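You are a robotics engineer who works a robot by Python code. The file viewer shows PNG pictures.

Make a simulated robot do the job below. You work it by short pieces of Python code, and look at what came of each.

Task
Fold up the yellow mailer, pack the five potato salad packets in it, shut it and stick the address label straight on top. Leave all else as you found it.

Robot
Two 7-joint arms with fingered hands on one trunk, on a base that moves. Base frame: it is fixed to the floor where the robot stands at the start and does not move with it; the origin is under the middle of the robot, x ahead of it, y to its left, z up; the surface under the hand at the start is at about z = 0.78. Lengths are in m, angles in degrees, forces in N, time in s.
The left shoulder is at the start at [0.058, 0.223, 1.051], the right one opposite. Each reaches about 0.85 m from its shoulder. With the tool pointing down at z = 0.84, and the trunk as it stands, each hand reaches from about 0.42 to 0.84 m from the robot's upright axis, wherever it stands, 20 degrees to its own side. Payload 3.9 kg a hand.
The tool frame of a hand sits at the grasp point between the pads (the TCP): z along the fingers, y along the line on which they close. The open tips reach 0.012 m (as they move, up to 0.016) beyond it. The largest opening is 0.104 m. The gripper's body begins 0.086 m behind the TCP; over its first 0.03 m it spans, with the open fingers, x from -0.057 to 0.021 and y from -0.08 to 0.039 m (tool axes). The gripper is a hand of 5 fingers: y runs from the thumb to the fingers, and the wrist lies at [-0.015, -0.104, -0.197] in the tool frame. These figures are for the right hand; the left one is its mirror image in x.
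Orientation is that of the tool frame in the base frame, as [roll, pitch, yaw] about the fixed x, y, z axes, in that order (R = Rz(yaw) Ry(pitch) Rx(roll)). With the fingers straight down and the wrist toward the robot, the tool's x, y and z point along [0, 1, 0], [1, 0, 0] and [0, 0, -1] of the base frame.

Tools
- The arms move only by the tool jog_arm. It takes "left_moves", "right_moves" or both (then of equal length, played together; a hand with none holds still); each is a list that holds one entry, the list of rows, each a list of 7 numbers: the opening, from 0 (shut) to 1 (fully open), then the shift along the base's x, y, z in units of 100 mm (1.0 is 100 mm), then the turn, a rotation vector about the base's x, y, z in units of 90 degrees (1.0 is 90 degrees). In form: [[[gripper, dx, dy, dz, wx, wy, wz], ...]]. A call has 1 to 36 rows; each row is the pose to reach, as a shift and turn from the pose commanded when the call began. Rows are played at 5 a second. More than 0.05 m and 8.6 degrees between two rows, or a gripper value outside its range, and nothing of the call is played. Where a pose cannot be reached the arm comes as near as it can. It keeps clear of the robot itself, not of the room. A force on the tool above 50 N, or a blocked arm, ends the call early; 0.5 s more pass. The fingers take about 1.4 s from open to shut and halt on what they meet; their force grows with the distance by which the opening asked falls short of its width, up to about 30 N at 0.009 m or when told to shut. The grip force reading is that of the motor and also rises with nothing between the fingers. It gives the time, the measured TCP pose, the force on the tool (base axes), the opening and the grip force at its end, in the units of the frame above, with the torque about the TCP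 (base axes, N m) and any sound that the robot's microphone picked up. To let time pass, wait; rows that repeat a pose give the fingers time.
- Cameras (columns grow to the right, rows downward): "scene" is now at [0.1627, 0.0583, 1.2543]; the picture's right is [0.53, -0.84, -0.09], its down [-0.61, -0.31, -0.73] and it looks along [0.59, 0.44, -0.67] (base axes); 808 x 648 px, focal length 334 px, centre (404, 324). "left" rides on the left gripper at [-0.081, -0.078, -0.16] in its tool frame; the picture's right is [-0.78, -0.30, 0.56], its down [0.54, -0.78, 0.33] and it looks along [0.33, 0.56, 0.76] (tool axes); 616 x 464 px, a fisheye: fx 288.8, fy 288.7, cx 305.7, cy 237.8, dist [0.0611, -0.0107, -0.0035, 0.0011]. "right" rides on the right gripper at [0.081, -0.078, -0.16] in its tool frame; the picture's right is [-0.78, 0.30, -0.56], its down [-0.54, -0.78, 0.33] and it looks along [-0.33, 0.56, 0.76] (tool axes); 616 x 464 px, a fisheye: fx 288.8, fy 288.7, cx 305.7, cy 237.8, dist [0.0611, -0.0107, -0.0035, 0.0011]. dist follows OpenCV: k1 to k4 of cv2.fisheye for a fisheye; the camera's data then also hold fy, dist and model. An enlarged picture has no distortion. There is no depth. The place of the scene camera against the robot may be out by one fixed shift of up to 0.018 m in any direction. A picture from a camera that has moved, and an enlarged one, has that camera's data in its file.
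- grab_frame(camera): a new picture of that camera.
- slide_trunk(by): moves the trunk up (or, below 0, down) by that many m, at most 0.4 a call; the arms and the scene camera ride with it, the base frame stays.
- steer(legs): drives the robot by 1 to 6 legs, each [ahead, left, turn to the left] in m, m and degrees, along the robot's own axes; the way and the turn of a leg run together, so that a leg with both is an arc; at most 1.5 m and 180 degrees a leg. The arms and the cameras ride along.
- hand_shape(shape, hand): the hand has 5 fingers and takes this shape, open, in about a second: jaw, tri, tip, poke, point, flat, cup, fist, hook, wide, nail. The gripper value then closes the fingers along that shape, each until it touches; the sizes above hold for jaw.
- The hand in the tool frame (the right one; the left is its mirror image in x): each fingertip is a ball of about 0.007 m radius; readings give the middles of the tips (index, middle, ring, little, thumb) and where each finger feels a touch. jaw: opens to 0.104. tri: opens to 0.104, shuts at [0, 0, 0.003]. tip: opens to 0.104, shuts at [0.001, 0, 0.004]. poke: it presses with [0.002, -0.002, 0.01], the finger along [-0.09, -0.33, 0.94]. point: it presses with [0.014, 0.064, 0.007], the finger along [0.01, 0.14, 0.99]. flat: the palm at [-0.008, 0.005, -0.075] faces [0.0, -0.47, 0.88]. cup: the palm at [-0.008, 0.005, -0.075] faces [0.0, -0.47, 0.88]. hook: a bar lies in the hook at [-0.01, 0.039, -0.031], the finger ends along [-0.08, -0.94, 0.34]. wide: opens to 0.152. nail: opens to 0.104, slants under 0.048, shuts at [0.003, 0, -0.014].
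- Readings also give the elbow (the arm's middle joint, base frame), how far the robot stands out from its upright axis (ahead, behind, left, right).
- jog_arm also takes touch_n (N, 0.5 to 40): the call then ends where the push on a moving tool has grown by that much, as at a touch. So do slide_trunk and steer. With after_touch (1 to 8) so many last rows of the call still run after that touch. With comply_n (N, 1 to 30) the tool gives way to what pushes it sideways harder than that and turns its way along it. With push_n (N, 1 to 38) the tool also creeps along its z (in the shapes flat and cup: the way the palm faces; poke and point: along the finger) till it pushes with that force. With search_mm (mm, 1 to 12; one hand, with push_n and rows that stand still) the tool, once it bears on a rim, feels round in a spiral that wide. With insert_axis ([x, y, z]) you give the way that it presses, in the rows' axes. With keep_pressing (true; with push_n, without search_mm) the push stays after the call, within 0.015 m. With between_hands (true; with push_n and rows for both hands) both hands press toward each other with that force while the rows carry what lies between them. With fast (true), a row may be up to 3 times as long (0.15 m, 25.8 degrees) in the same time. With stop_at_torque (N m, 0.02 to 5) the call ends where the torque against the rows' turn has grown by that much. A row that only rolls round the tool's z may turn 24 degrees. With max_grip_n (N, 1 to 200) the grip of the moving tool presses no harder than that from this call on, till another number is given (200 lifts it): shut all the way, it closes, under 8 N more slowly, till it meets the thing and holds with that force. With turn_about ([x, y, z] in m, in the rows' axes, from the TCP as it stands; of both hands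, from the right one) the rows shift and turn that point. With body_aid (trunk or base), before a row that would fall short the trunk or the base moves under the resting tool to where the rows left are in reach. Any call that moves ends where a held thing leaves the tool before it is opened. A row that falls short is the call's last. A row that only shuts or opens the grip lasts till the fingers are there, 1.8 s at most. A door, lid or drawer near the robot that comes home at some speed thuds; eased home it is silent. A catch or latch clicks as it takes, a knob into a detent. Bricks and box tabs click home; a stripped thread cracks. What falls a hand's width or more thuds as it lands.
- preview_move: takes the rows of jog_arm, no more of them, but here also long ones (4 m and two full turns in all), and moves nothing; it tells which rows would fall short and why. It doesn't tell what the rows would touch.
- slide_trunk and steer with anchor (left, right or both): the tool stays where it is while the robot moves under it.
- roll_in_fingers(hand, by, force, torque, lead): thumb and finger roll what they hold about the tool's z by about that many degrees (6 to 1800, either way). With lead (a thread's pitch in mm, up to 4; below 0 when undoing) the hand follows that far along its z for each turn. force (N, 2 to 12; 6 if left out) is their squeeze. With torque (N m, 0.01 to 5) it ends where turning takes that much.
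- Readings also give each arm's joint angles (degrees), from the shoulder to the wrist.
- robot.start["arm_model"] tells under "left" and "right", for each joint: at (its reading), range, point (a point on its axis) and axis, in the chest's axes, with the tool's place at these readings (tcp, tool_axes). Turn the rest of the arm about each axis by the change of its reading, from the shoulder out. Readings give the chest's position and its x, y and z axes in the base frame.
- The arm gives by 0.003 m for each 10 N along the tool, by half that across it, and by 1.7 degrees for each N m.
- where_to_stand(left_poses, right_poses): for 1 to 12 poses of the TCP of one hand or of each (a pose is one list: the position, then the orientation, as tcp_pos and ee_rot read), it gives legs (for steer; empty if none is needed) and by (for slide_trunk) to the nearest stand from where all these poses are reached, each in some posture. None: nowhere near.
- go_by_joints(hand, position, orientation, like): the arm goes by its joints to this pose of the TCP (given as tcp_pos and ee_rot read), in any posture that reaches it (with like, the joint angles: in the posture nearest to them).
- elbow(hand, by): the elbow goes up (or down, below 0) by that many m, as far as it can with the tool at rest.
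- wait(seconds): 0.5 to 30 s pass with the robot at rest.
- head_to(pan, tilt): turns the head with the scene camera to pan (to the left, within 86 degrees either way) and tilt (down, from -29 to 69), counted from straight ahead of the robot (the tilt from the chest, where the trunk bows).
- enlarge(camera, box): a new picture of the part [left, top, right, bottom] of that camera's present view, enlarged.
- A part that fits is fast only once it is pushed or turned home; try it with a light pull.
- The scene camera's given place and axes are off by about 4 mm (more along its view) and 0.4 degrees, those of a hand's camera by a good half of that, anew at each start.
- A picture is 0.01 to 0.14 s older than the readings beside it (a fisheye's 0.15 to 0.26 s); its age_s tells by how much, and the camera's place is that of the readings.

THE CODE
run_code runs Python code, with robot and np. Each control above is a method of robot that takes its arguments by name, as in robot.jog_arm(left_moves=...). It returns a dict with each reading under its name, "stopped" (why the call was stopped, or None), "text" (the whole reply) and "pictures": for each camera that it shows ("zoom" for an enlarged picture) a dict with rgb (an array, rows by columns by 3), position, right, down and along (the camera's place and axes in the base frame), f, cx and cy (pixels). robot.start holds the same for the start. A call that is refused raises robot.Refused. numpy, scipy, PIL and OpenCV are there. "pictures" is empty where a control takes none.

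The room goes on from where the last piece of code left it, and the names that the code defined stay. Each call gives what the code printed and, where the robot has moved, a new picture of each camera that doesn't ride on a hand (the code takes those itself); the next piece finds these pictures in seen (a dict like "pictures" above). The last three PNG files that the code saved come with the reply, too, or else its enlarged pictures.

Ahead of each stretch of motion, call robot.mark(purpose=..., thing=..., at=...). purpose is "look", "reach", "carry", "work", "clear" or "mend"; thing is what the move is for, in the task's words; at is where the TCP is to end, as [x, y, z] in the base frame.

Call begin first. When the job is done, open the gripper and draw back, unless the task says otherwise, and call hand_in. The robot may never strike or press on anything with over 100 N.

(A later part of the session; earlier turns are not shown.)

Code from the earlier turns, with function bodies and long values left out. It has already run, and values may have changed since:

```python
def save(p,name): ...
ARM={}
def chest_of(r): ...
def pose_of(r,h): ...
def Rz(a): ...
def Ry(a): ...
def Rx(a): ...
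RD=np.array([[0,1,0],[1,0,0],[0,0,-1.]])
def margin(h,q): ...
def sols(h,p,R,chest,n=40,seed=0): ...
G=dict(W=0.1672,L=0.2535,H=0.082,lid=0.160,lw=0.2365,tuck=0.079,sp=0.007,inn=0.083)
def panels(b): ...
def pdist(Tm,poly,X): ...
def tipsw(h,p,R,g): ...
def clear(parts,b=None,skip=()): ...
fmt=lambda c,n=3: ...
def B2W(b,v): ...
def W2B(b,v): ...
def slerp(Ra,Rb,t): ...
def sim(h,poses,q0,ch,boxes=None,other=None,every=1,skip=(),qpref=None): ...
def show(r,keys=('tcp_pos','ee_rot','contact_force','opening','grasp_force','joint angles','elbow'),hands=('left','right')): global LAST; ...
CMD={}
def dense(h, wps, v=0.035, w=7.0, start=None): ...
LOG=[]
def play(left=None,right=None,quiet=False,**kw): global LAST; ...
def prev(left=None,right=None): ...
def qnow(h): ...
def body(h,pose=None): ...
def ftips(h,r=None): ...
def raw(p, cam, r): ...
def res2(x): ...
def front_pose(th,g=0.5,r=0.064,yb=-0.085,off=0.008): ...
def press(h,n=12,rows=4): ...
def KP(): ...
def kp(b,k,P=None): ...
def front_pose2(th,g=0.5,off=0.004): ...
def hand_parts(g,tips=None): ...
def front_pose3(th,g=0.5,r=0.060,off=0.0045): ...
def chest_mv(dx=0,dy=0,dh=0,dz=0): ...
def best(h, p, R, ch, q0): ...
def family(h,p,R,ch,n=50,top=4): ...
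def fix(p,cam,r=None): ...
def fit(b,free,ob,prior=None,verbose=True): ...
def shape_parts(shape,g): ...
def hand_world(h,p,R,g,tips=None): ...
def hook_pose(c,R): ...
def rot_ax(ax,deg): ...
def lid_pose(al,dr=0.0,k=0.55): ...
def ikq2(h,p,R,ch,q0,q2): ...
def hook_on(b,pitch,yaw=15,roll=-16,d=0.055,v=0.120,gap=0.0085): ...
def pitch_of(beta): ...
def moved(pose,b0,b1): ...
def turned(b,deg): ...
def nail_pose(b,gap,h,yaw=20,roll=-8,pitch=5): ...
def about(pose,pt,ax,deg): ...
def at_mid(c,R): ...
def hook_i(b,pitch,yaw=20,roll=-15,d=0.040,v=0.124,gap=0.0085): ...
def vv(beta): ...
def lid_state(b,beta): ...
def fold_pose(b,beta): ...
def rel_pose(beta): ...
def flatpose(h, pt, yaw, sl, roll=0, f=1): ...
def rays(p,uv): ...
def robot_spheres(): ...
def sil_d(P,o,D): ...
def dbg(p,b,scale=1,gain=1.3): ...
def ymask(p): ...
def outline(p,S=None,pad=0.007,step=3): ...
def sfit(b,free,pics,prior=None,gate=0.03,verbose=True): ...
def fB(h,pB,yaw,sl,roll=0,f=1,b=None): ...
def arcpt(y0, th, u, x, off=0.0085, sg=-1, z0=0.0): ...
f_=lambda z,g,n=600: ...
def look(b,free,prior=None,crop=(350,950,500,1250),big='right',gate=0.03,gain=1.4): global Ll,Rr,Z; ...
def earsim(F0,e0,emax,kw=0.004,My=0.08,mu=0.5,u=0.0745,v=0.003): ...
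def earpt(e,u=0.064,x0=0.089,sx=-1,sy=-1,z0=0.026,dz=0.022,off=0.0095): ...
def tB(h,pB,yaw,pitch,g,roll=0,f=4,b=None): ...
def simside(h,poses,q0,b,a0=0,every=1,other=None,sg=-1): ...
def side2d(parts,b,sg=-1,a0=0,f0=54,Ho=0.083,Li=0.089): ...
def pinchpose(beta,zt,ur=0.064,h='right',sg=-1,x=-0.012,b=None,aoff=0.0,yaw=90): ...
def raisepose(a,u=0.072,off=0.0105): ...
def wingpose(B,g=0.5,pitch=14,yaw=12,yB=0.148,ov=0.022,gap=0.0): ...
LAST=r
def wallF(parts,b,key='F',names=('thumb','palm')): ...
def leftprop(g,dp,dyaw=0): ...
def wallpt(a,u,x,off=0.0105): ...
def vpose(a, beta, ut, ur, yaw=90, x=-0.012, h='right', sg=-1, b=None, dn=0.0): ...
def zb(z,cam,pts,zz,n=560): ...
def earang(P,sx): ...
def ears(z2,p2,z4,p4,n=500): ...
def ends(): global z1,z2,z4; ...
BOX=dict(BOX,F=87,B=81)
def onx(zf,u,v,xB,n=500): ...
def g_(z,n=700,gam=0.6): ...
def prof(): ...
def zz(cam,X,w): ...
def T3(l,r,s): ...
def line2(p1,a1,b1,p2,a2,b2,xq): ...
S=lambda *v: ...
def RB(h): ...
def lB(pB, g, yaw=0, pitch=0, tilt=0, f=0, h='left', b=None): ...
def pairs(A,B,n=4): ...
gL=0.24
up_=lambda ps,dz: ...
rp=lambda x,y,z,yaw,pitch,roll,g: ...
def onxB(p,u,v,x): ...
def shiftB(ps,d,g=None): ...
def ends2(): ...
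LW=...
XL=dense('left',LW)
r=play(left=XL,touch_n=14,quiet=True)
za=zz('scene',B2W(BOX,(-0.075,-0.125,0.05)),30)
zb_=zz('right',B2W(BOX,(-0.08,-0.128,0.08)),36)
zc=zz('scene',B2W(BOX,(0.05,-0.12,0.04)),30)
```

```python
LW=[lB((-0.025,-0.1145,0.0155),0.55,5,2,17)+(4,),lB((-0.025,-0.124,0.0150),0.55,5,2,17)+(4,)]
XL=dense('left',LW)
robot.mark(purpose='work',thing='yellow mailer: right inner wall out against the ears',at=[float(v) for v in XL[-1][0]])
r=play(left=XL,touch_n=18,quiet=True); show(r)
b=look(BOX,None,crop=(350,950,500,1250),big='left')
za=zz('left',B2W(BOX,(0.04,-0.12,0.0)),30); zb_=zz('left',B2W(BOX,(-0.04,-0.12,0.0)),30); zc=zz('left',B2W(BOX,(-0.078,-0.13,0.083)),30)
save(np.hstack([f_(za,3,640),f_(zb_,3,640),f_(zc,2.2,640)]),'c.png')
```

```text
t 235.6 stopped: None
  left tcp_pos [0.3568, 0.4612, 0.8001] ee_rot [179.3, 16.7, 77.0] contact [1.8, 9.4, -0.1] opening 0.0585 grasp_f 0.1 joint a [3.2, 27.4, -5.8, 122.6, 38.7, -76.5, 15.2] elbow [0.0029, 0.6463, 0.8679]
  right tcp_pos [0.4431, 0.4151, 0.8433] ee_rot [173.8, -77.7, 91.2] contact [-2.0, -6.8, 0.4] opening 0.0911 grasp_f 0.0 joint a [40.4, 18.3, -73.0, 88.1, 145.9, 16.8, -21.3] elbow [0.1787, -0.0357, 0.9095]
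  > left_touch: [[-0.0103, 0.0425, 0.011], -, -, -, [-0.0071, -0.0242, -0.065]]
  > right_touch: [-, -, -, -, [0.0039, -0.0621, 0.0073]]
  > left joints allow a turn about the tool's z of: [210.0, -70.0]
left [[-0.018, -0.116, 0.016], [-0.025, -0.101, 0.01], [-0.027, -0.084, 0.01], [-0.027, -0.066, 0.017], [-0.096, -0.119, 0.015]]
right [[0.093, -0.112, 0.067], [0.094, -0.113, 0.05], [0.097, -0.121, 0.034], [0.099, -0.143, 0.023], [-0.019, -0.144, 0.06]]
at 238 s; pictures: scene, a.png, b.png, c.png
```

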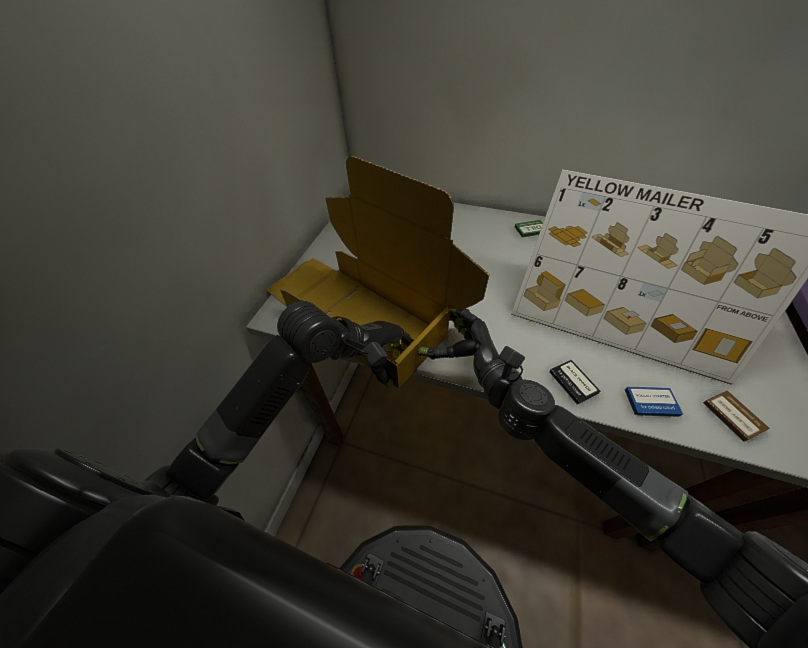

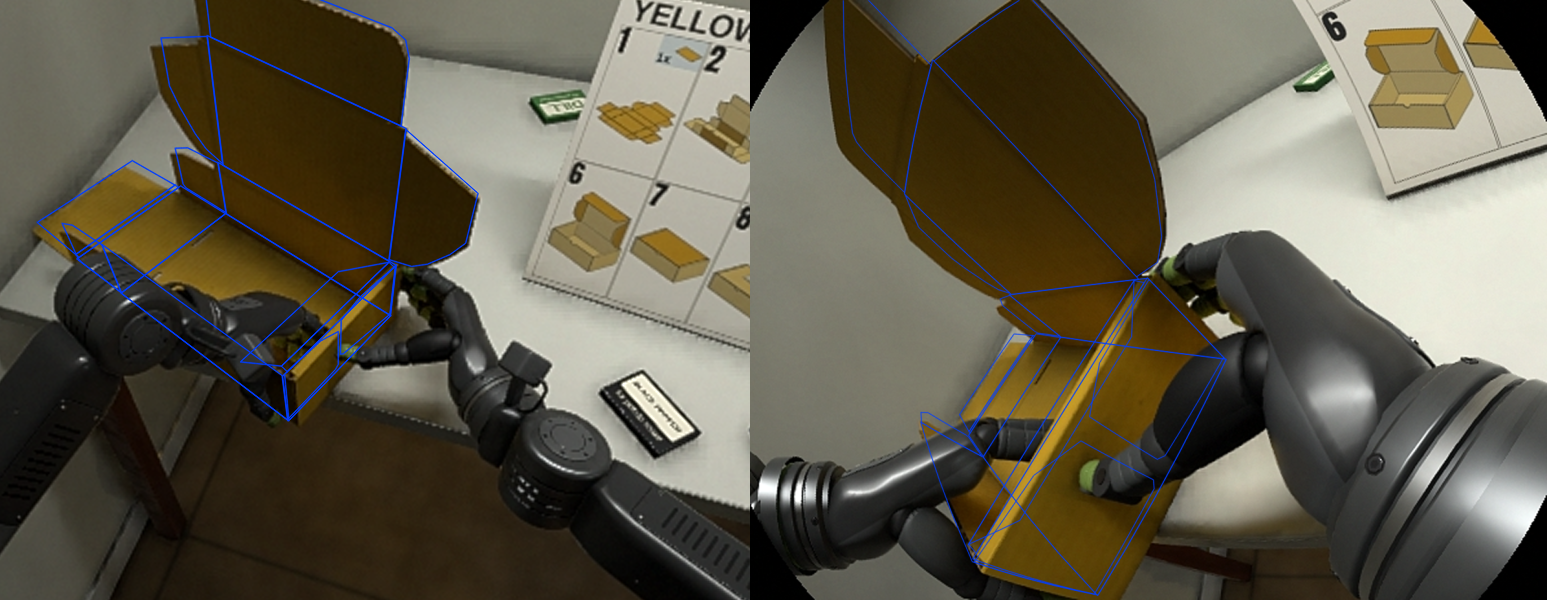

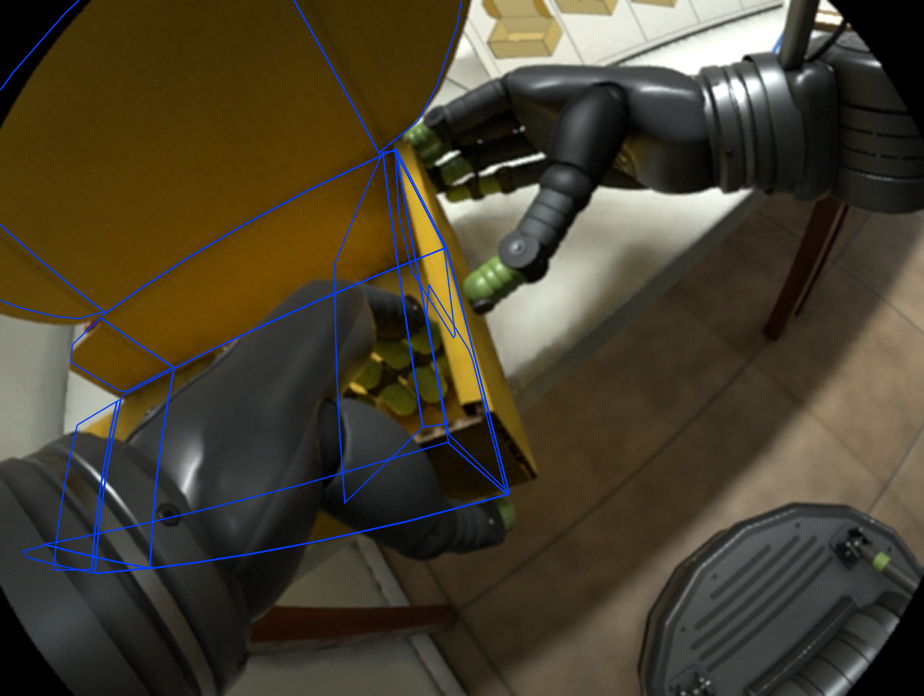

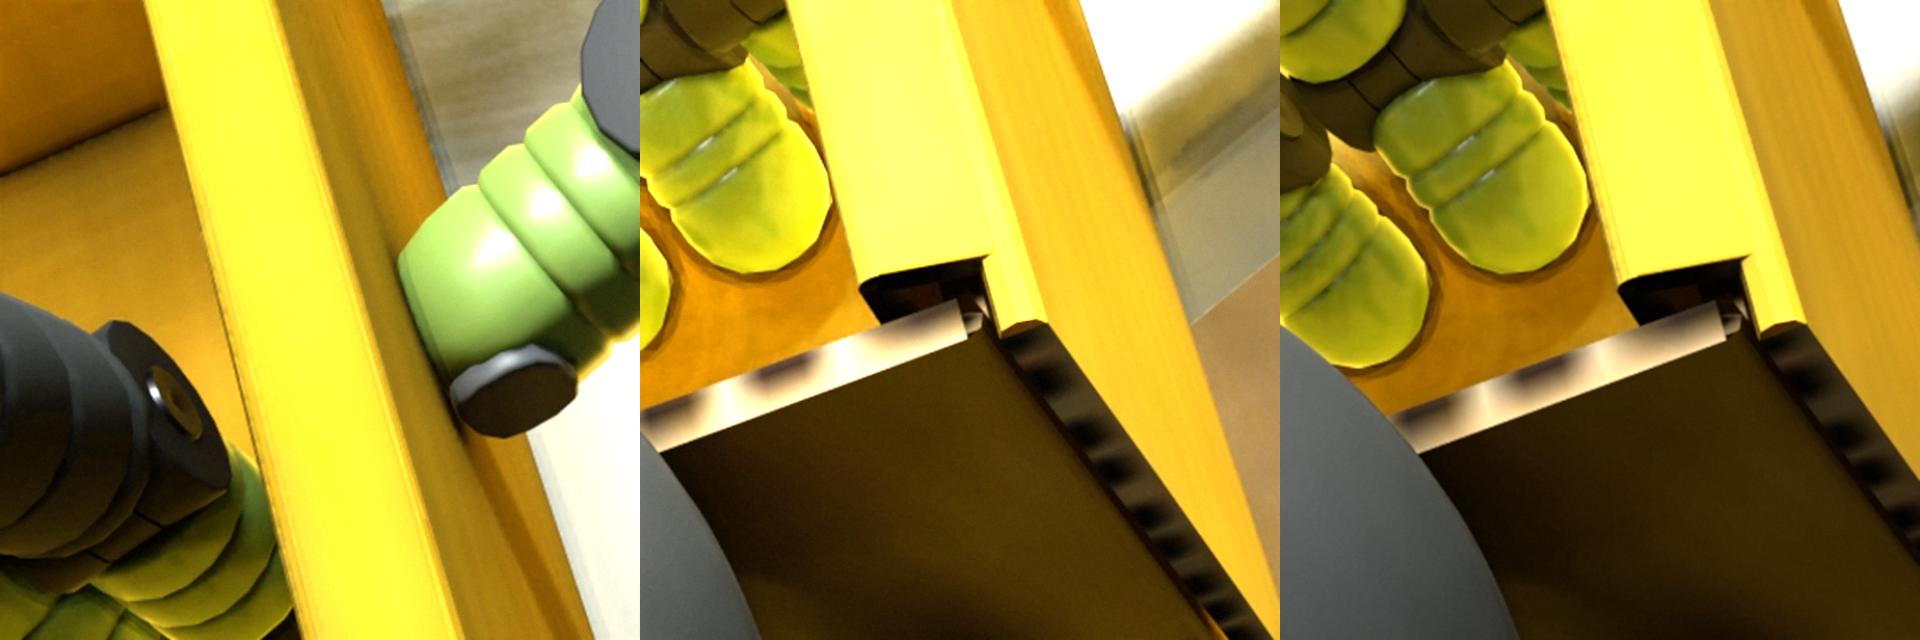

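```python
print('CMD L',np.round(W2B(BOX,tipsw('left',*CMD['left'])[0]),4))
XL=dense('left',[shiftB(CMD['left'],(0,-0.007,-0.001))+(4,)])
XR=dense('right',[shiftB(CMD['right'],(0,0.005,-0.002))+(4,)])
robot.mark(purpose='work',thing='yellow mailer: right inner wall out against the ears',at=[float(v) for v in XL[-1][0]])
r=play(left=XL,right=XR,quiet=True); show(r)
b=look(BOX,None,crop=(350,950,500,1250),big='left')
za=zz('left',B2W(BOX,(0.04,-0.12,0.0)),30); zb_=zz('scene',B2W(BOX,(-0.07,-0.13,0.05)),30); zc=zz('left',B2W(BOX,(-0.078,-0.13,0.083)),30)
save(np.hstack([f_(za,3,640),f_(zb_,1.8,640),f_(zc,2.2,640)]),'c.png')
```

```text
CMD L [-0.025 -0.124  0.015]
t 238.8 stopped: None
  left tcp_pos [0.353, 0.4552, 0.7992] ee_rot [179.3, 16.5, 77.0] contact [2.6, 11.7, 1.5] opening 0.0527 grasp_f 0.6 joint a [3.0, 26.9, -6.6, 123.4, 37.5, -76.6, 15.8] elbow [0.0038, 0.6425, 0.8654]
  right tcp_pos [0.4435, 0.419, 0.8421] ee_rot [174.0, -77.8, 91.3] contact [-2.6, -11.3, 0.7] opening 0.0915 grasp_f 0.1 joint a [40.4, 17.7, -72.9, 87.4, 145.7, 16.6, -21.2] elbow [0.1792, -0.0316, 0.9086]
  > left_touch: [[-0.0058, 0.0395, 0.0095], -, -, -, [-0.0073, -0.0226, -0.0646]]
  > right_touch: [-, -, -, -, [0.0042, -0.0606, 0.0069]]
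  > left joints allow a turn about the tool's z of: [210.0, -70.0]
  > right joints allow a turn about the tool's z of: [10.0, -40.0]
left [[-0.024, -0.119, 0.014], [-0.031, -0.108, 0.009], [-0.036, -0.093, 0.009], [-0.036, -0.074, 0.016], [-0.094, -0.125, 0.014]]
right [[0.092, -0.108, 0.066], [0.093, -0.109, 0.049], [0.096, -0.116, 0.033], [0.099, -0.139, 0.022], [-0.021, -0.139, 0.059]]
at 241 s; pictures: scene, a.png, b.png, c.png
```

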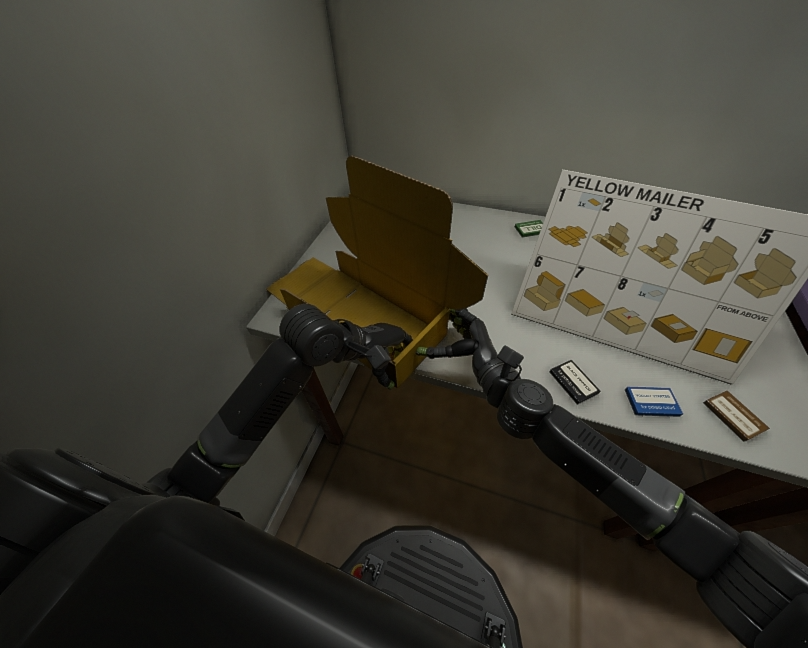

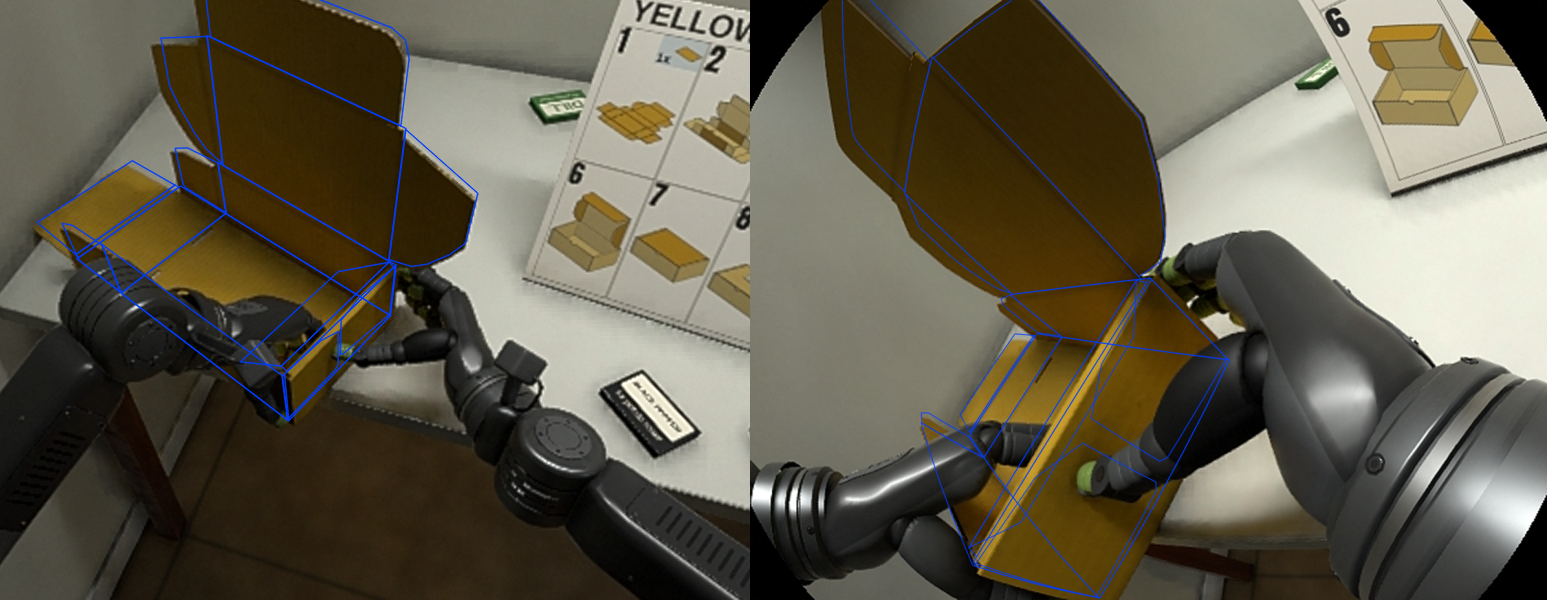

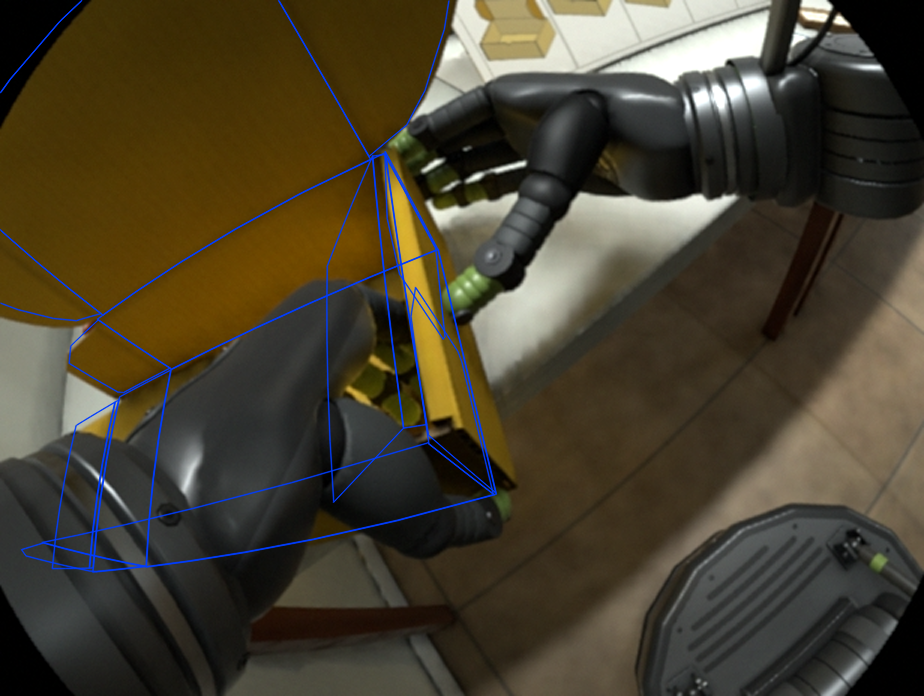

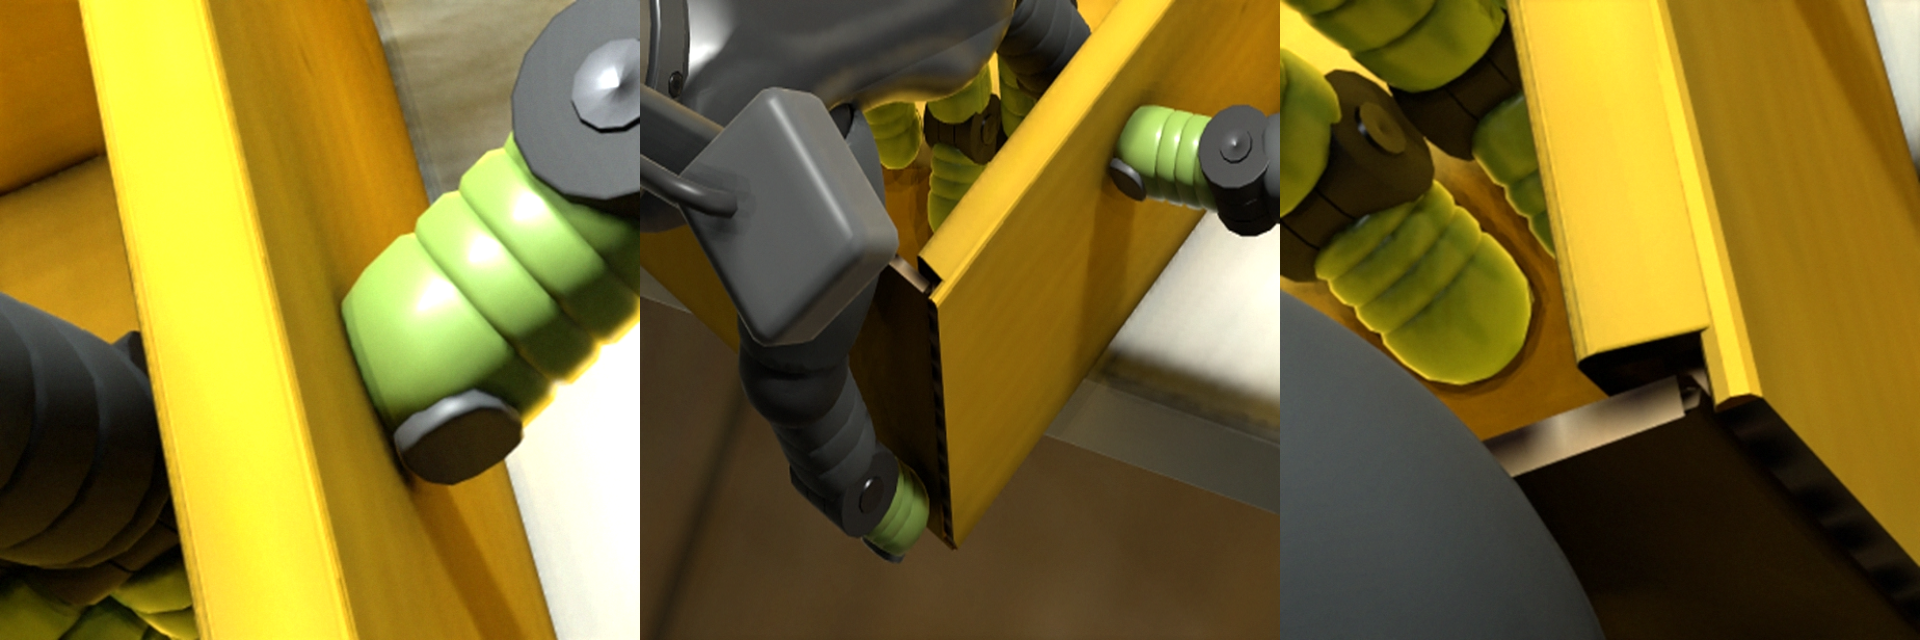

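```python
print('CMD R thumb',np.round(W2B(BOX,tipsw('right',*CMD['right'])[4]),4),'L idx',np.round(W2B(BOX,tipsw('left',*CMD['left'])[0]),4))
b2=dict(BOX,sR=70,iR=110); p_=B2W(BOX,(0,-0.004,0)); b2.update(x=p_[0],y=p_[1])
othL=body('left',(*pose_of(LAST,'left'),0.55))
ty=-0.1385
RW=[rp(-0.019,ty,0.055,86,79,-86,1.0),rp(-0.016,ty,0.050,76,78,-62,0.85),rp(-0.012,ty,0.046,78,74,-32,0.72),rp(-0.012,ty,0.044,90,73,-26,0.68),rp(-0.012,ty,0.040,90,73,-26,0.50)+(3,)]
XR=dense('right',RW,w=8.2); print(len(XR))
QR=sim('right',XR,qnow('right'),chest_of(LAST),b2,othL,skip=(('thumb','oR'),('thumb','FR'),('thumb','BR'),('thumb','iR')))
print(np.round([W2B(BOX,t) for t in tipsw('right',*XR[-4])],3).tolist())
print(np.round([W2B(BOX,t) for t in tipsw('right',*XR[-1])],3).tolist())
```

```text
CMD R thumb [-0.0212 -0.135   0.0547] L idx [-0.025 -0.131  0.014]
15
0 [0.445 0.415 0.84 ] e0 [ 36  16 -70  89 141  23 -22] m23 | idx/BR:2 idx/B:2 idx/oR:2 mid/BR:3 | other thumb/idx:4
1 [0.443 0.408 0.841] e0 [ 32  15 -67  91 136  29 -22] m28 | idx/BR:6 idx/B:6 idx/oR:6 mid/BR:8 | other thumb/idx:5
2 [0.442 0.401 0.842] e0 [ 28  13 -65  92 132  34 -22] m32 | idx/oR:13 idx/BR:13 idx/B:13 idx/wR:14 | other thumb/idx:7
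3 [0.438 0.401 0.847] e0 [ 26  12 -65  92 122  36 -22] m35 | idx/wR:2 idx/oR:9 idx/B:9 idx/BR:10 | other thumb/idx:6
4 [0.434 0.401 0.852] e0 [ 25  11 -66  91 113  38 -22] m34 | idx/wR:-7 mid/wR:7 idx/oR:11 idx/sR:12 | other thumb/idx:6
5 [0.43  0.401 0.857] e0 [ 25  11 -67  90 104  41 -21] m34 | mid/wR:-1 idx/wR:3 ring/wR:14 mid/oR:14 | other thumb/idx:6
6 [0.428 0.406 0.86 ] e0 [ 27  12 -69  89  99  39 -21] m35 | mid/wR:3 ring/wR:4 idx/wR:12 mid/oR:13 | other thumb/idx:6
7 [0.425 0.41  0.862] e0 [ 29  13 -71  88  93  38 -20] m36 | ring/wR:0 mid/wR:11 lit/wR:14 ring/oR:14 | other thumb/idx:6
8 [0.422 0.414 0.864] e0 [ 31  14 -73  87  89  38 -20] m37 | lit/wR:6 ring/wR:7 ring/oR:14 ring/sR:14 | other thumb/idx:6
9 [0.419 0.418 0.867] e0 [ 34  15 -76  87  84  37 -21] m38 | lit/wR:7 ring/wR:15 ring/sR:18 ring/oR:18 | other thumb/idx:7
10 [0.417 0.421 0.866] e0 [ 39  17 -80  85  77  35 -10] m40 | lit/wR:9 ring/iR:15 ring/sR:15 ring/oR:17 | other thumb/idx:7
11 [0.415 0.425 0.865] e0 [ 46  18 -87  82  70  36   2] m41 | lit/wR:11 ring/iR:15 ring/sR:15 lit/oR:17 | other thumb/idx:6
12 [0.413 0.425 0.861] e0 [ 45  18 -87  81  69  36   3] m41 | ring/iR:8 ring/sR:8 lit/oR:11 lit/sR:11 | other thumb/idx:6
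13 [0.412 0.425 0.857] e0 [ 45  18 -87  81  69  37   3] m41 | ring/iR:2 ring/sR:2 ring/oR:5 mid/iR:7 | other thumb/idx:6
14 [0.41  0.424 0.853] e0 [ 45  17 -88  80  68  37   3] m40 | ring/sR:-4 ring/iR:-4 ring/oR:-1 mid/iR:0 | other thumb/idx:6
[[0.02, -0.114, 0.12], [0.035, -0.116, 0.113], [0.051, -0.121, 0.108], [0.064, -0.14, 0.105], [-0.012, -0.138, 0.044]]
[[0.012, -0.119, 0.1], [0.027, -0.121, 0.093], [0.043, -0.127, 0.088], [0.056, -0.143, 0.085], [-0.012, -0.139, 0.04]]
at 241 s; pictures: none, as the robot has not moved
```

```python
RW=[rp(-0.020,ty,0.054,84,79,-87,0.95),rp(-0.020,ty,0.051,77,79,-74,0.62)+(3,),rp(-0.018,ty,0.047,76,76,-40,0.60),rp(-0.016,ty,0.045,89,72,-22,0.60),rp(-0.016,ty,0.039,90,72,-20,0.48)+(3,)]
XR=dense('right',RW,w=8.2); print(len(XR))
QR=sim('right',XR,qnow('right'),chest_of(LAST),b2,othL,skip=(('thumb','oR'),('thumb','FR'),('thumb','BR'),('thumb','iR')))
print(np.round([W2B(BOX,t) for t in tipsw('right',*XR[-4])],3).tolist())
print(np.round([W2B(BOX,t) for t in tipsw('right',*XR[-1])],3).tolist())
print(pairs(hand_world('right',*XR[-1]),othL,6)); prev(right=XR)
```

```text
18
0 [0.443 0.414 0.84 ] e0 [ 35  16 -70  89 141  24 -22] m23 | idx/BR:0 idx/B:0 idx/oR:1 mid/BR:2 | other thumb/idx:4
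1 [0.44  0.407 0.84 ] e0 [ 31  14 -67  91 136  31 -22] m28 | idx/BR:3 idx/B:3 idx/oR:3 mid/BR:5 | other thumb/idx:5
2 [0.438 0.4   0.84 ] e0 [ 27  12 -66  93 131  37 -22] m33 | idx/oR:11 idx/BR:12 idx/B:12 mid/oR:14 | other thumb/idx:6
3 [0.431 0.401 0.842] e0 [ 25  11 -66  93 125  39 -21] m34 | idx/oR:10 idx/BR:11 idx/B:11 idx/wR:12 | other thumb/idx:6
4 [0.425 0.403 0.844] e0 [ 24  10 -66  92 118  41 -21] m33 | idx/oR:10 idx/sR:12 idx/BR:13 mid/oR:13 | other thumb/idx:6
5 [0.419 0.405 0.845] e0 [ 23  10 -67  92 112  43 -20] m33 | idx/oR:11 idx/sR:11 idx/BR:14 mid/oR:14 | other thumb/idx:6
6 [0.418 0.407 0.848] e0 [ 24  10 -68  91 107  43 -20] m33 | idx/oR:8 idx/sR:8 mid/oR:12 idx/BR:13 | other thumb/idx:6
7 [0.416 0.409 0.851] e0 [ 25  11 -70  90 102  42 -20] m34 | idx/oR:8 idx/sR:8 mid/oR:9 mid/sR:10 | other thumb/idx:5
8 [0.415 0.411 0.854] e0 [ 27  12 -72  89  97  42 -20] m35 | mid/oR:6 mid/sR:6 idx/oR:10 idx/sR:10 | other thumb/idx:5
9 [0.413 0.413 0.857] e0 [ 29  13 -73  88  93  42 -21] m36 | mid/oR:6 mid/sR:6 mid/iR:11 mid/BR:12 | other thumb/idx:5
10 [0.412 0.415 0.86 ] e0 [ 30  13 -75  87  89  42 -21] m36 | mid/oR:9 mid/sR:9 ring/oR:11 ring/sR:11 | other thumb/idx:5
11 [0.411 0.418 0.861] e0 [ 34  15 -78  86  84  39 -17] m38 | ring/oR:8 ring/sR:8 mid/sR:10 mid/iR:11 | other thumb/idx:6
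12 [0.41  0.421 0.862] e0 [ 38  16 -81  85  80  38 -12] m39 | ring/sR:8 ring/oR:8 ring/iR:9 mid/iR:11 | other thumb/idx:6
13 [0.408 0.424 0.862] e0 [ 42  17 -84  84  75  36  -7] m40 | ring/iR:9 ring/sR:9 ring/oR:11 mid/iR:14 | other thumb/idx:5
14 [0.407 0.428 0.863] e0 [ 46  18 -88  83  70  36  -2] m41 | ring/iR:12 ring/sR:12 lit/oR:16 lit/sR:16 | other thumb/idx:5
15 [0.406 0.427 0.86 ] e0 [ 47  18 -89  82  69  37   0] m41 | ring/iR:7 ring/sR:7 ring/oR:11 lit/oR:12 | other thumb/idx:5
16 [0.404 0.427 0.856] e0 [ 47  18 -90  81  67  38   1] m41 | ring/iR:2 ring/sR:2 ring/oR:6 mid/iR:7 | other thumb/idx:5
17 [0.403 0.427 0.852] e0 [ 47  18 -91  80  66  39   2] m41 | ring/iR:-3 ring/sR:-3 ring/oR:1 mid/iR:1 | other thumb/idx:4
[[0.008, -0.115, 0.115], [0.024, -0.117, 0.109], [0.039, -0.122, 0.105], [0.052, -0.14, 0.104], [-0.016, -0.138, 0.045]]
[[0.0, -0.118, 0.099], [0.017, -0.119, 0.093], [0.032, -0.125, 0.09], [0.046, -0.141, 0.089], [-0.016, -0.138, 0.039]]
thumb/idx:4 thumb/mid:21 idx/idx:26 idx/mid:36 mid/idx:36 idx/palm:38
every row is in reach
at 243 s; pictures: scene
```

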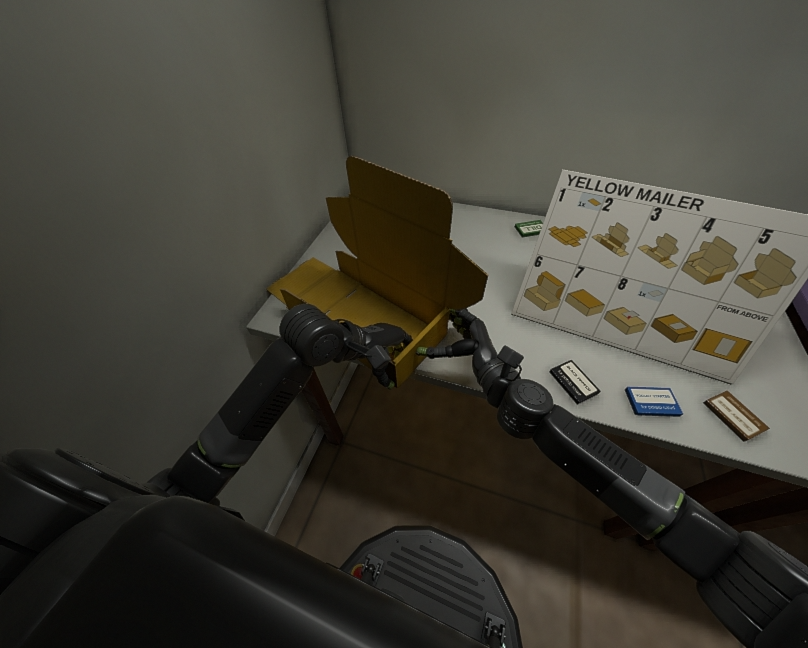

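```python
RW=[rp(-0.018,ty,0.054,84,79,-87,1.0),rp(-0.020,ty,0.051,76,79,-74,0.62)+(3,),rp(-0.018,ty,0.047,75,76,-40,0.61),rp(-0.016,ty,0.045,89,72,-22,0.60),rp(-0.016,ty,0.036,90,71,-18,0.48)+(3,)]
XR=dense('right',RW,w=8.2)
robot.mark(purpose='work',thing='yellow mailer: press the right wall\'s top down',at=[float(v) for v in XR[-1][0]])
r=play(right=XR,quiet=True); show(r)
b=look(BOX,None,crop=(350,950,500,1250),big='left')
za=zz('right',B2W(BOX,(-0.07,-0.13,0.08)),36); zb_=zz('scene',B2W(BOX,(-0.05,-0.13,0.05)),36); zc=zz('left',B2W(BOX,(-0.078,-0.13,0.083)),36)
save(np.hstack([f_(za,2,640),f_(zb_,1.8,640),f_(zc,2.2,640)]),'c.png')
```

```text
t 246.8 stopped: None
  left tcp_pos [0.3545, 0.4575, 0.7989] ee_rot [179.3, 16.1, 77.7] contact [5.5, 14.3, -0.5] opening 0.0571 grasp_f 0.0 joint a [3.0, 26.8, -6.6, 123.4, 36.5, -76.7, 16.3] elbow [0.0038, 0.6425, 0.8654]
  right tcp_pos [0.3993, 0.4239, 0.8534] ee_rot [110.6, -16.9, 155.3] contact [-4.5, -13.0, 5.5] opening 0.0537 grasp_f 0.1 joint a [49.1, 19.2, -92.1, 82.5, 66.7, 37.1, 0.3] elbow [0.2064, -0.0402, 0.9395]
  > left_touch: [[-0.011, 0.036, 0.0112], -, [0.0303, 0.0368, 0.0071], -, [-0.0084, -0.0238, -0.0658]]
  > right_touch: [-, -, -, -, [0.0027, -0.0427, 0.0106]]
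  > right joints allow a turn about the tool's z of: [80.0, -190.0]
  > heard: click, click
left [[-0.027, -0.122, 0.014], [-0.026, -0.105, 0.01], [-0.029, -0.089, 0.009], [-0.029, -0.07, 0.016], [-0.097, -0.125, 0.013]]
right [[-0.003, -0.121, 0.1], [0.014, -0.122, 0.095], [0.028, -0.128, 0.092], [0.044, -0.14, 0.093], [-0.018, -0.145, 0.035]]
at 247 s; pictures: scene, a.png, b.png, c.png
```

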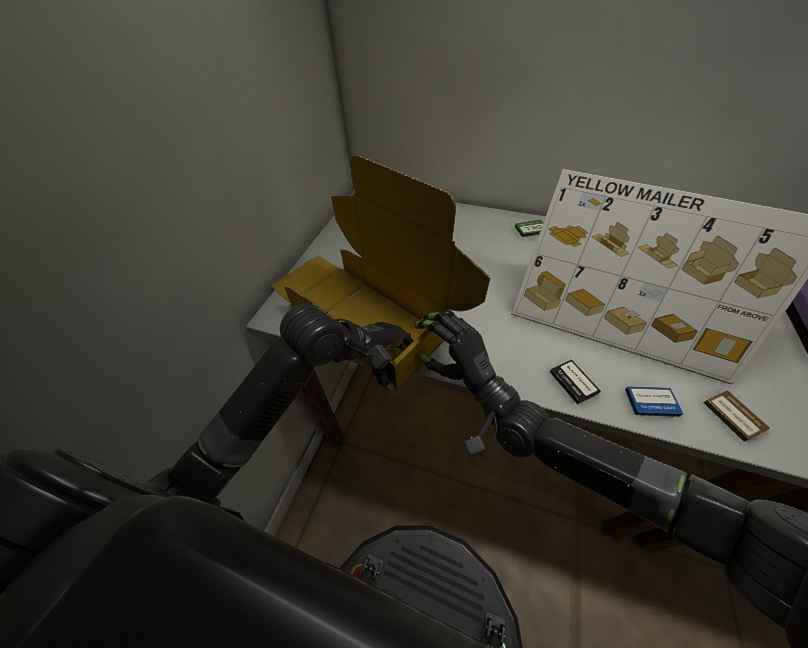

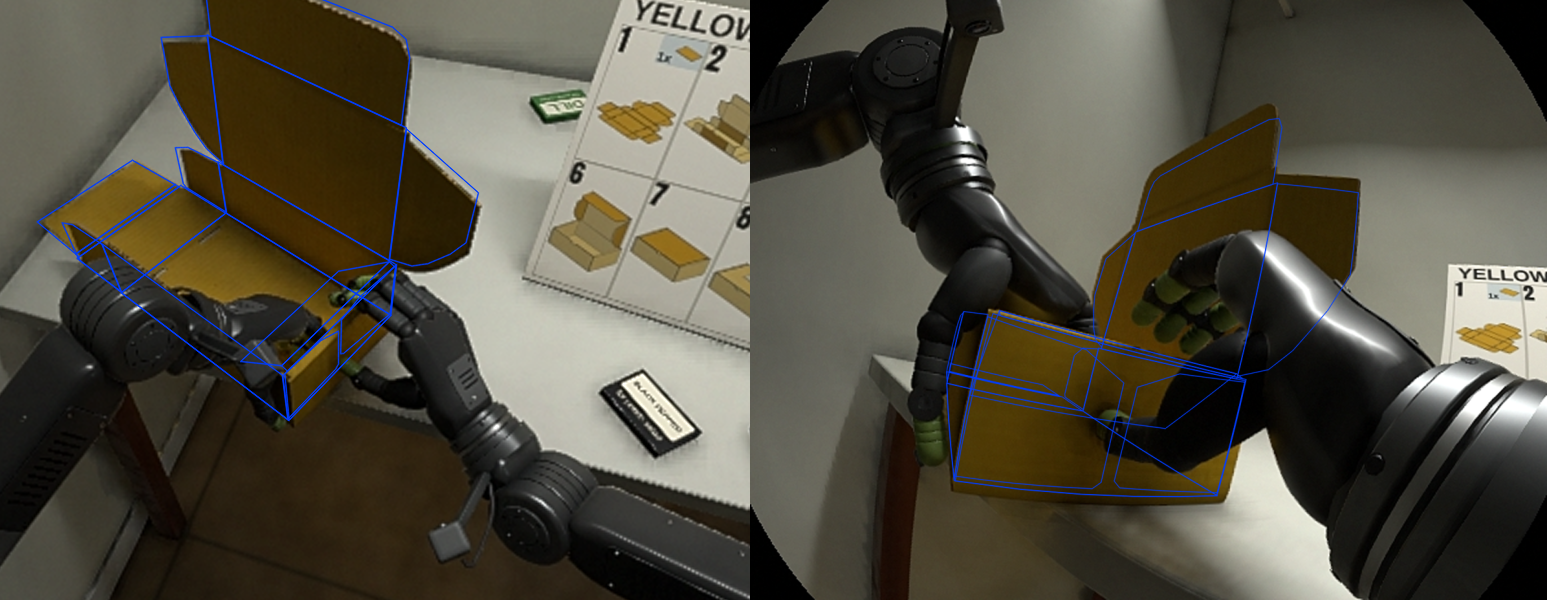

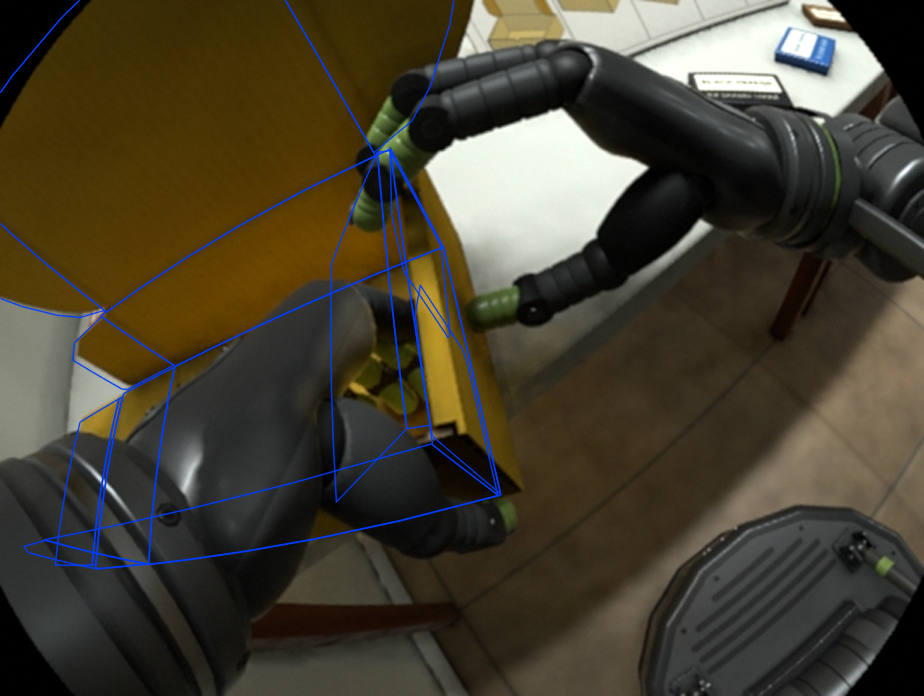

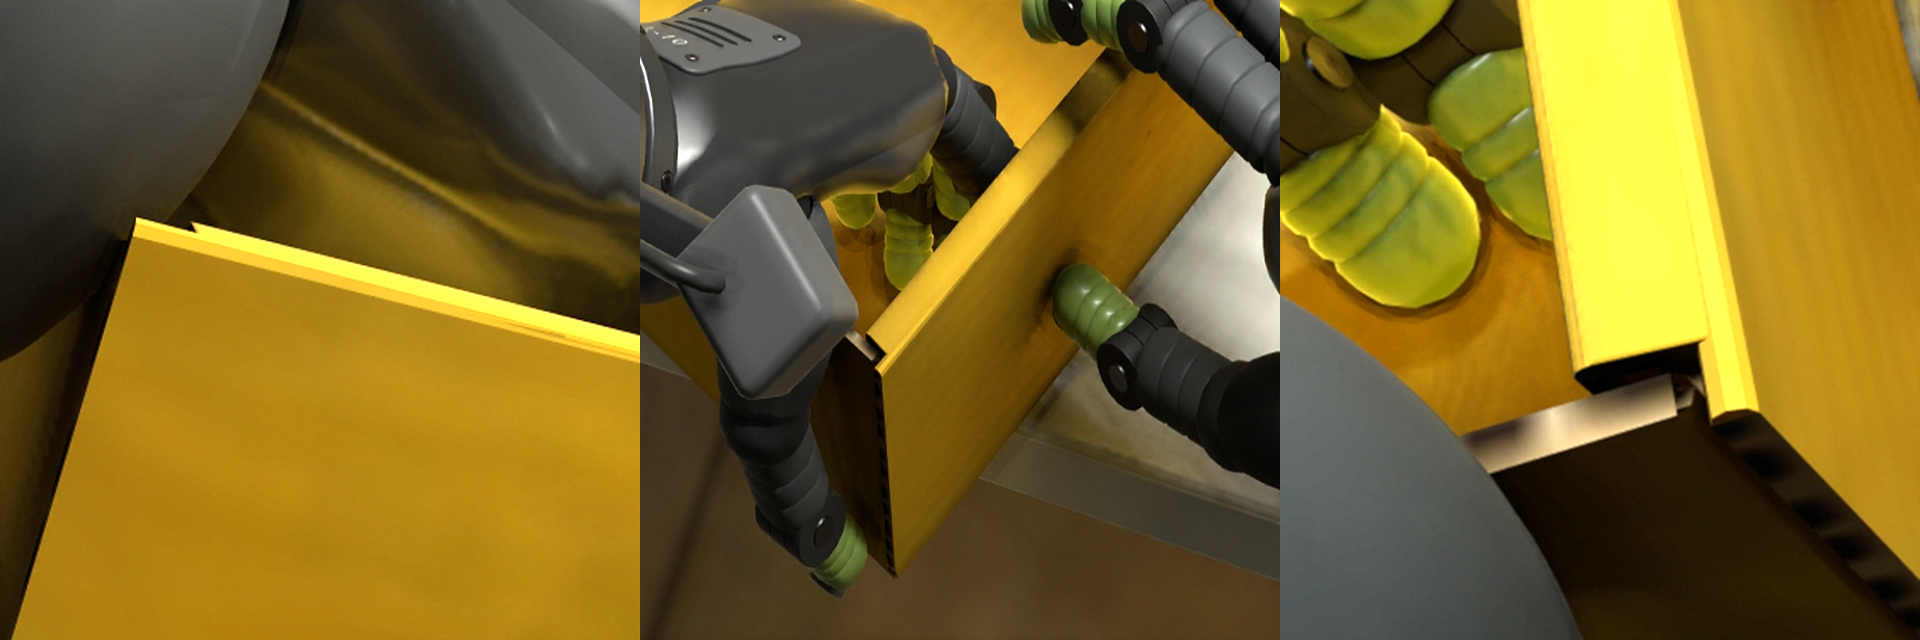

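```python
print({h:np.degrees(ARM[h]['rng']).round().tolist() for h in ARM})
p_=B2W(BOX,(0.0,-0.005,0)); BOX.update(x=p_[0],y=p_[1],yaw=-19.2,sR=90,iR=90,oR=90,F=90,B=90,BR=90,FR=90)
def boxat(x,y,yaw,**k): return dict(BOX,x=x,y=y,yaw=yaw,**k)
def gF(b,yB=-0.06,z=0.045,g=0.0,pitch=3,x=-0.0842):
    R=Rz(b['yaw'])@Ry(-pitch)@RD; return (B2W(b,(x,yB,z)),R,g)
ch=chest_of(LAST)
for b in (BOX,boxat(0.50,0.49,20),boxat(0.536,0.49,50),boxat(0.536,0.49,60),boxat(0.53,0.49,70)):
    ps=gF(b); S=sols('right',ps[0],ps[1],ch,n=30); S.sort(key=lambda q:-margin('right',q))
    print(b['yaw'],np.round(ps[0],3),[(np.round(np.degrees(q)).astype(int).tolist(),round(margin('right',q))) for q in S[:3]])
```

```text
{'left': [[-66.0, 170.0], [-23.0, 147.0], [-147.0, 147.0], [2.0, 144.0], [-164.0, 164.0], [-115.0, 115.0], [-172.0, 172.0]], 'right': [[-66.0, 170.0], [-23.0, 147.0], [-147.0, 147.0], [2.0, 144.0], [-164.0, 164.0], [-115.0, 115.0], [-172.0, 172.0]]}
-19.2 [0.35  0.516 0.828] []
20 [0.441 0.405 0.828] [([73, 3, -92, 86, 33, -71, 72], 26), ([59, 1, -75, 86, 21, -78, 58], 24), ([90, -1, -111, 86, -136, 59, -93], 22)]
50 [0.528 0.387 0.828] [([81, 4, -97, 63, 73, -38, 16], 27), ([63, 1, -65, 63, 51, -55, 3], 24), ([58, -2, -54, 63, 43, -60, -2], 21)]
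60 [0.546 0.387 0.828] [([87, -1, -111, 51, 110, -31, -17], 22), ([66, -2, -61, 51, 62, -55, -19], 21), ([62, -5, -51, 51, 54, -59, -22], 18)]
70 [0.558 0.39  0.828] [([70, -8, -59, 35, 74, -57, -42], 15), ([68, -9, -53, 35, 69, -58, -43], 14), ([67, -10, -49, 35, 65, -60, -43], 13)]
at 247 s; pictures: none, as the robot has not moved
```

```python
G['H']=0.081
def hsph(h,ps,keys=None):
    H_=hand_world(h,*ps); ks=keys or list(H_); return np.vstack([H_[k] for k in ks]),sum([[k]*len(H_[k]) for k in ks],[])
def gap(b,nm,S):
    d=pdist(*panels(b)[nm],S[:,:3])-S[:,3]-0.0015; i=int(np.argmin(d)); return d[i],i
def track(b,key,nm,S,rest,hi=140,st=1.0):
    # hinge 'key' springs toward rest and is pushed up by the hand
    a=b.get(key,0.); d,i=gap(b,nm,S)
    if d<0:
        while d<0 and a<hi: a+=st; d,i=gap(dict(b,**{key:a}),nm,S)
    else:
        while a-st>=rest:
            d2,i2=gap(dict(b,**{key:a-st}),nm,S)
            if d2<0: break
            a-=st; d,i=d2,i2
    return a,(i if d<0.003 else None)
def tiltB(b,phi):
    hp=B2W(b,(0,0.1262,0)); c=hp+Rz(b['yaw'])@Rx(-phi)@np.array([0,-0.1262,0]); return dict(b,x=c[0],y=c[1],z=c[2],roll=-phi,oL=phi)
def tiltP(b,ps,phi): return about(ps,B2W(b,(0,0.1262,0)),Rz(b['yaw'])@np.array([1.,0,0]),-phi)
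def sub(poses,k=4):
    out=[poses[0]]
    for a,c in zip(poses[:-1],poses[1:]):
        for j in range(1,k+1): out.append((a[0]+(c[0]-a[0])*j/k,slerp(a[1],c[1],j/k),a[2]+(c[2]-a[2])*j/k))
    return out
def simears(poses,bs,k=4):
    P=sub(poses,k); mx={'FL':0,'BL':0}; st={'FL':0.,'BL':0.}; out=[]
    for j,ps in enumerate(P):
        b=dict(bs[min(len(bs)-1,int(round(j/k)))] if isinstance(bs,list) else bs,**st); S,nm=hsph('left',ps); who={}
        for e in st:
            st[e],i=track(b,e,e,S,0.45*mx[e]); mx[e]=max(mx[e],st[e]); who[e]=nm[i] if i is not None else '-'
        if j%k==0: out.append((dict(b,**st),who))
    return out
BW=boxat(0.536,0.49,58,FL=0,BL=0)
def eT(x,y,z,g,tilt=40,yaw=0,pitch=0,b=None): return lB((x,y,z),g,yaw,pitch,tilt,f=4,b=b or BW)
def eI(x,y,z,g,tilt=40,yaw=0,pitch=0,b=None): return lB((x,y,z),g,yaw,pitch,tilt,f=0,b=b or BW)
def earpath(b):
    return [eT(-0.100,0.182,0.048,0.5,b=b),eT(-0.064,0.178,0.048,0.4,b=b),eT(-0.040,0.160,0.048,0.35,b=b),eT(-0.030,0.132,0.048,0.35,b=b),eT(-0.031,0.112,0.048,0.35,b=b),
        eT(-0.030,0.175,0.048,0.6,b=b),eI(0.066,0.222,0.046,0.8,b=b),eI(0.100,0.222,0.044,1.0,b=b),eI(0.100,0.184,0.042,1.0,b=b),
        eI(0.064,0.178,0.044,0.85,b=b),eI(0.040,0.160,0.048,0.6,b=b),eI(0.030,0.135,0.053,0.44,b=b),eI(0.030,0.122,0.055,0.44,b=b)]
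W_=earpath(BW); XE=[W_[0]]+dense('left',W_[1:],v=0.022,start=W_[0])
for i,((b,who),ps) in enumerate(zip(simears(XE,BW),XE)):
    print(i,np.round(W2B(BW,tipsw('left',*ps)[0]),3),'g%.2f F%.0f(%s) B%.0f(%s)'%(ps[2],b['FL'],who['FL'],b['BL'],who['BL']),fmt(clear(hand_world('left',*ps),b,skip=('FL','BL')),3))
```

```text
0 [-0.033  0.177  0.051] g0.50 F0(-) B0(-) ring/oL:24 ring/sL:24 ring/iL:26
1 [-0.02   0.175  0.051] g0.45 F11(thumb) B0(-) ring/oL:24 ring/sL:25 lit/iL:26
2 [-0.007  0.173  0.051] g0.40 F30(thumb) B0(-) ring/oL:24 ring/sL:25 lit/iL:26
3 [0.002 0.164 0.051] g0.38 F46(thumb) B0(-) ring/oL:24 lit/sL:26 lit/iL:26
4 [0.011 0.155 0.051] g0.35 F61(thumb) B0(-) ring/oL:24 lit/oL:26 lit/sL:26
5 [0.016 0.141 0.051] g0.35 F77(thumb) B0(-) ring/oL:24 lit/oL:26 ring/table:28
6 [0.021 0.127 0.051] g0.35 F93(thumb) B0(-) ring/oL:24 lit/oL:26 ring/table:28
7 [0.02  0.107 0.051] g0.35 F114(thumb) B0(-) ring/oL:24 ring/base:25 thumb/F:26
8 [0.029 0.128 0.051] g0.43 F92(thumb) B0(-) ring/oL:24 lit/oL:26 ring/table:28
9 [0.038 0.149 0.051] g0.52 F71(thumb) B0(-) ring/oL:24 lit/oL:26 ring/table:28
10 [0.047 0.17  0.051] g0.60 F55(thumb) B0(-) ring/oL:24 ring/sL:26 lit/iL:27
11 [0.054 0.187 0.049] g0.67 F52(-) B0(-) ring/sL:22 ring/iL:22 ring/oL:23
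12 [0.06  0.205 0.048] g0.73 F52(-) B0(-) ring/iL:20 lit/iL:24 ring/table:24
13 [0.066 0.222 0.046] g0.80 F52(-) B0(-) ring/iL:18 ring/table:22 lit/iL:22
14 [0.083 0.222 0.045] g0.90 F52(-) B0(-) ring/iL:18 ring/table:21 lit/iL:22
15 [0.1   0.222 0.044] g1.00 F52(-) B0(-) ring/table:19 lit/table:24 ring/iL:25
16 [0.1   0.203 0.043] g1.00 F52(-) B0(-) ring/table:18 lit/table:23 ring/iL:24
17 [0.1   0.184 0.042] g1.00 F52(-) B3(idx) ring/table:17 ring/oL:21 lit/table:22
18 [0.082 0.181 0.043] g0.93 F52(-) B15(idx) ring/oL:15 ring/sL:15 ring/iL:16
19 [0.064 0.178 0.044] g0.85 F52(-) B29(idx) ring/oL:16 ring/sL:16 ring/iL:18
20 [0.04  0.16  0.048] g0.60 F58(thumb) B61(idx) ring/oL:21 lit/sL:23 lit/oL:23
21 [0.035 0.148 0.051] g0.52 F70(thumb) B75(idx) ring/oL:23 lit/oL:26 ring/table:27
22 [0.03  0.135 0.053] g0.44 F84(thumb) B89(idx) ring/oL:26 lit/oL:28 ring/table:29
23 [0.03  0.122 0.055] g0.44 F98(thumb) B103(idx) ring/oL:28 lit/oL:30 ring/table:31
at 247 s; pictures: none, as the robot has not moved
```

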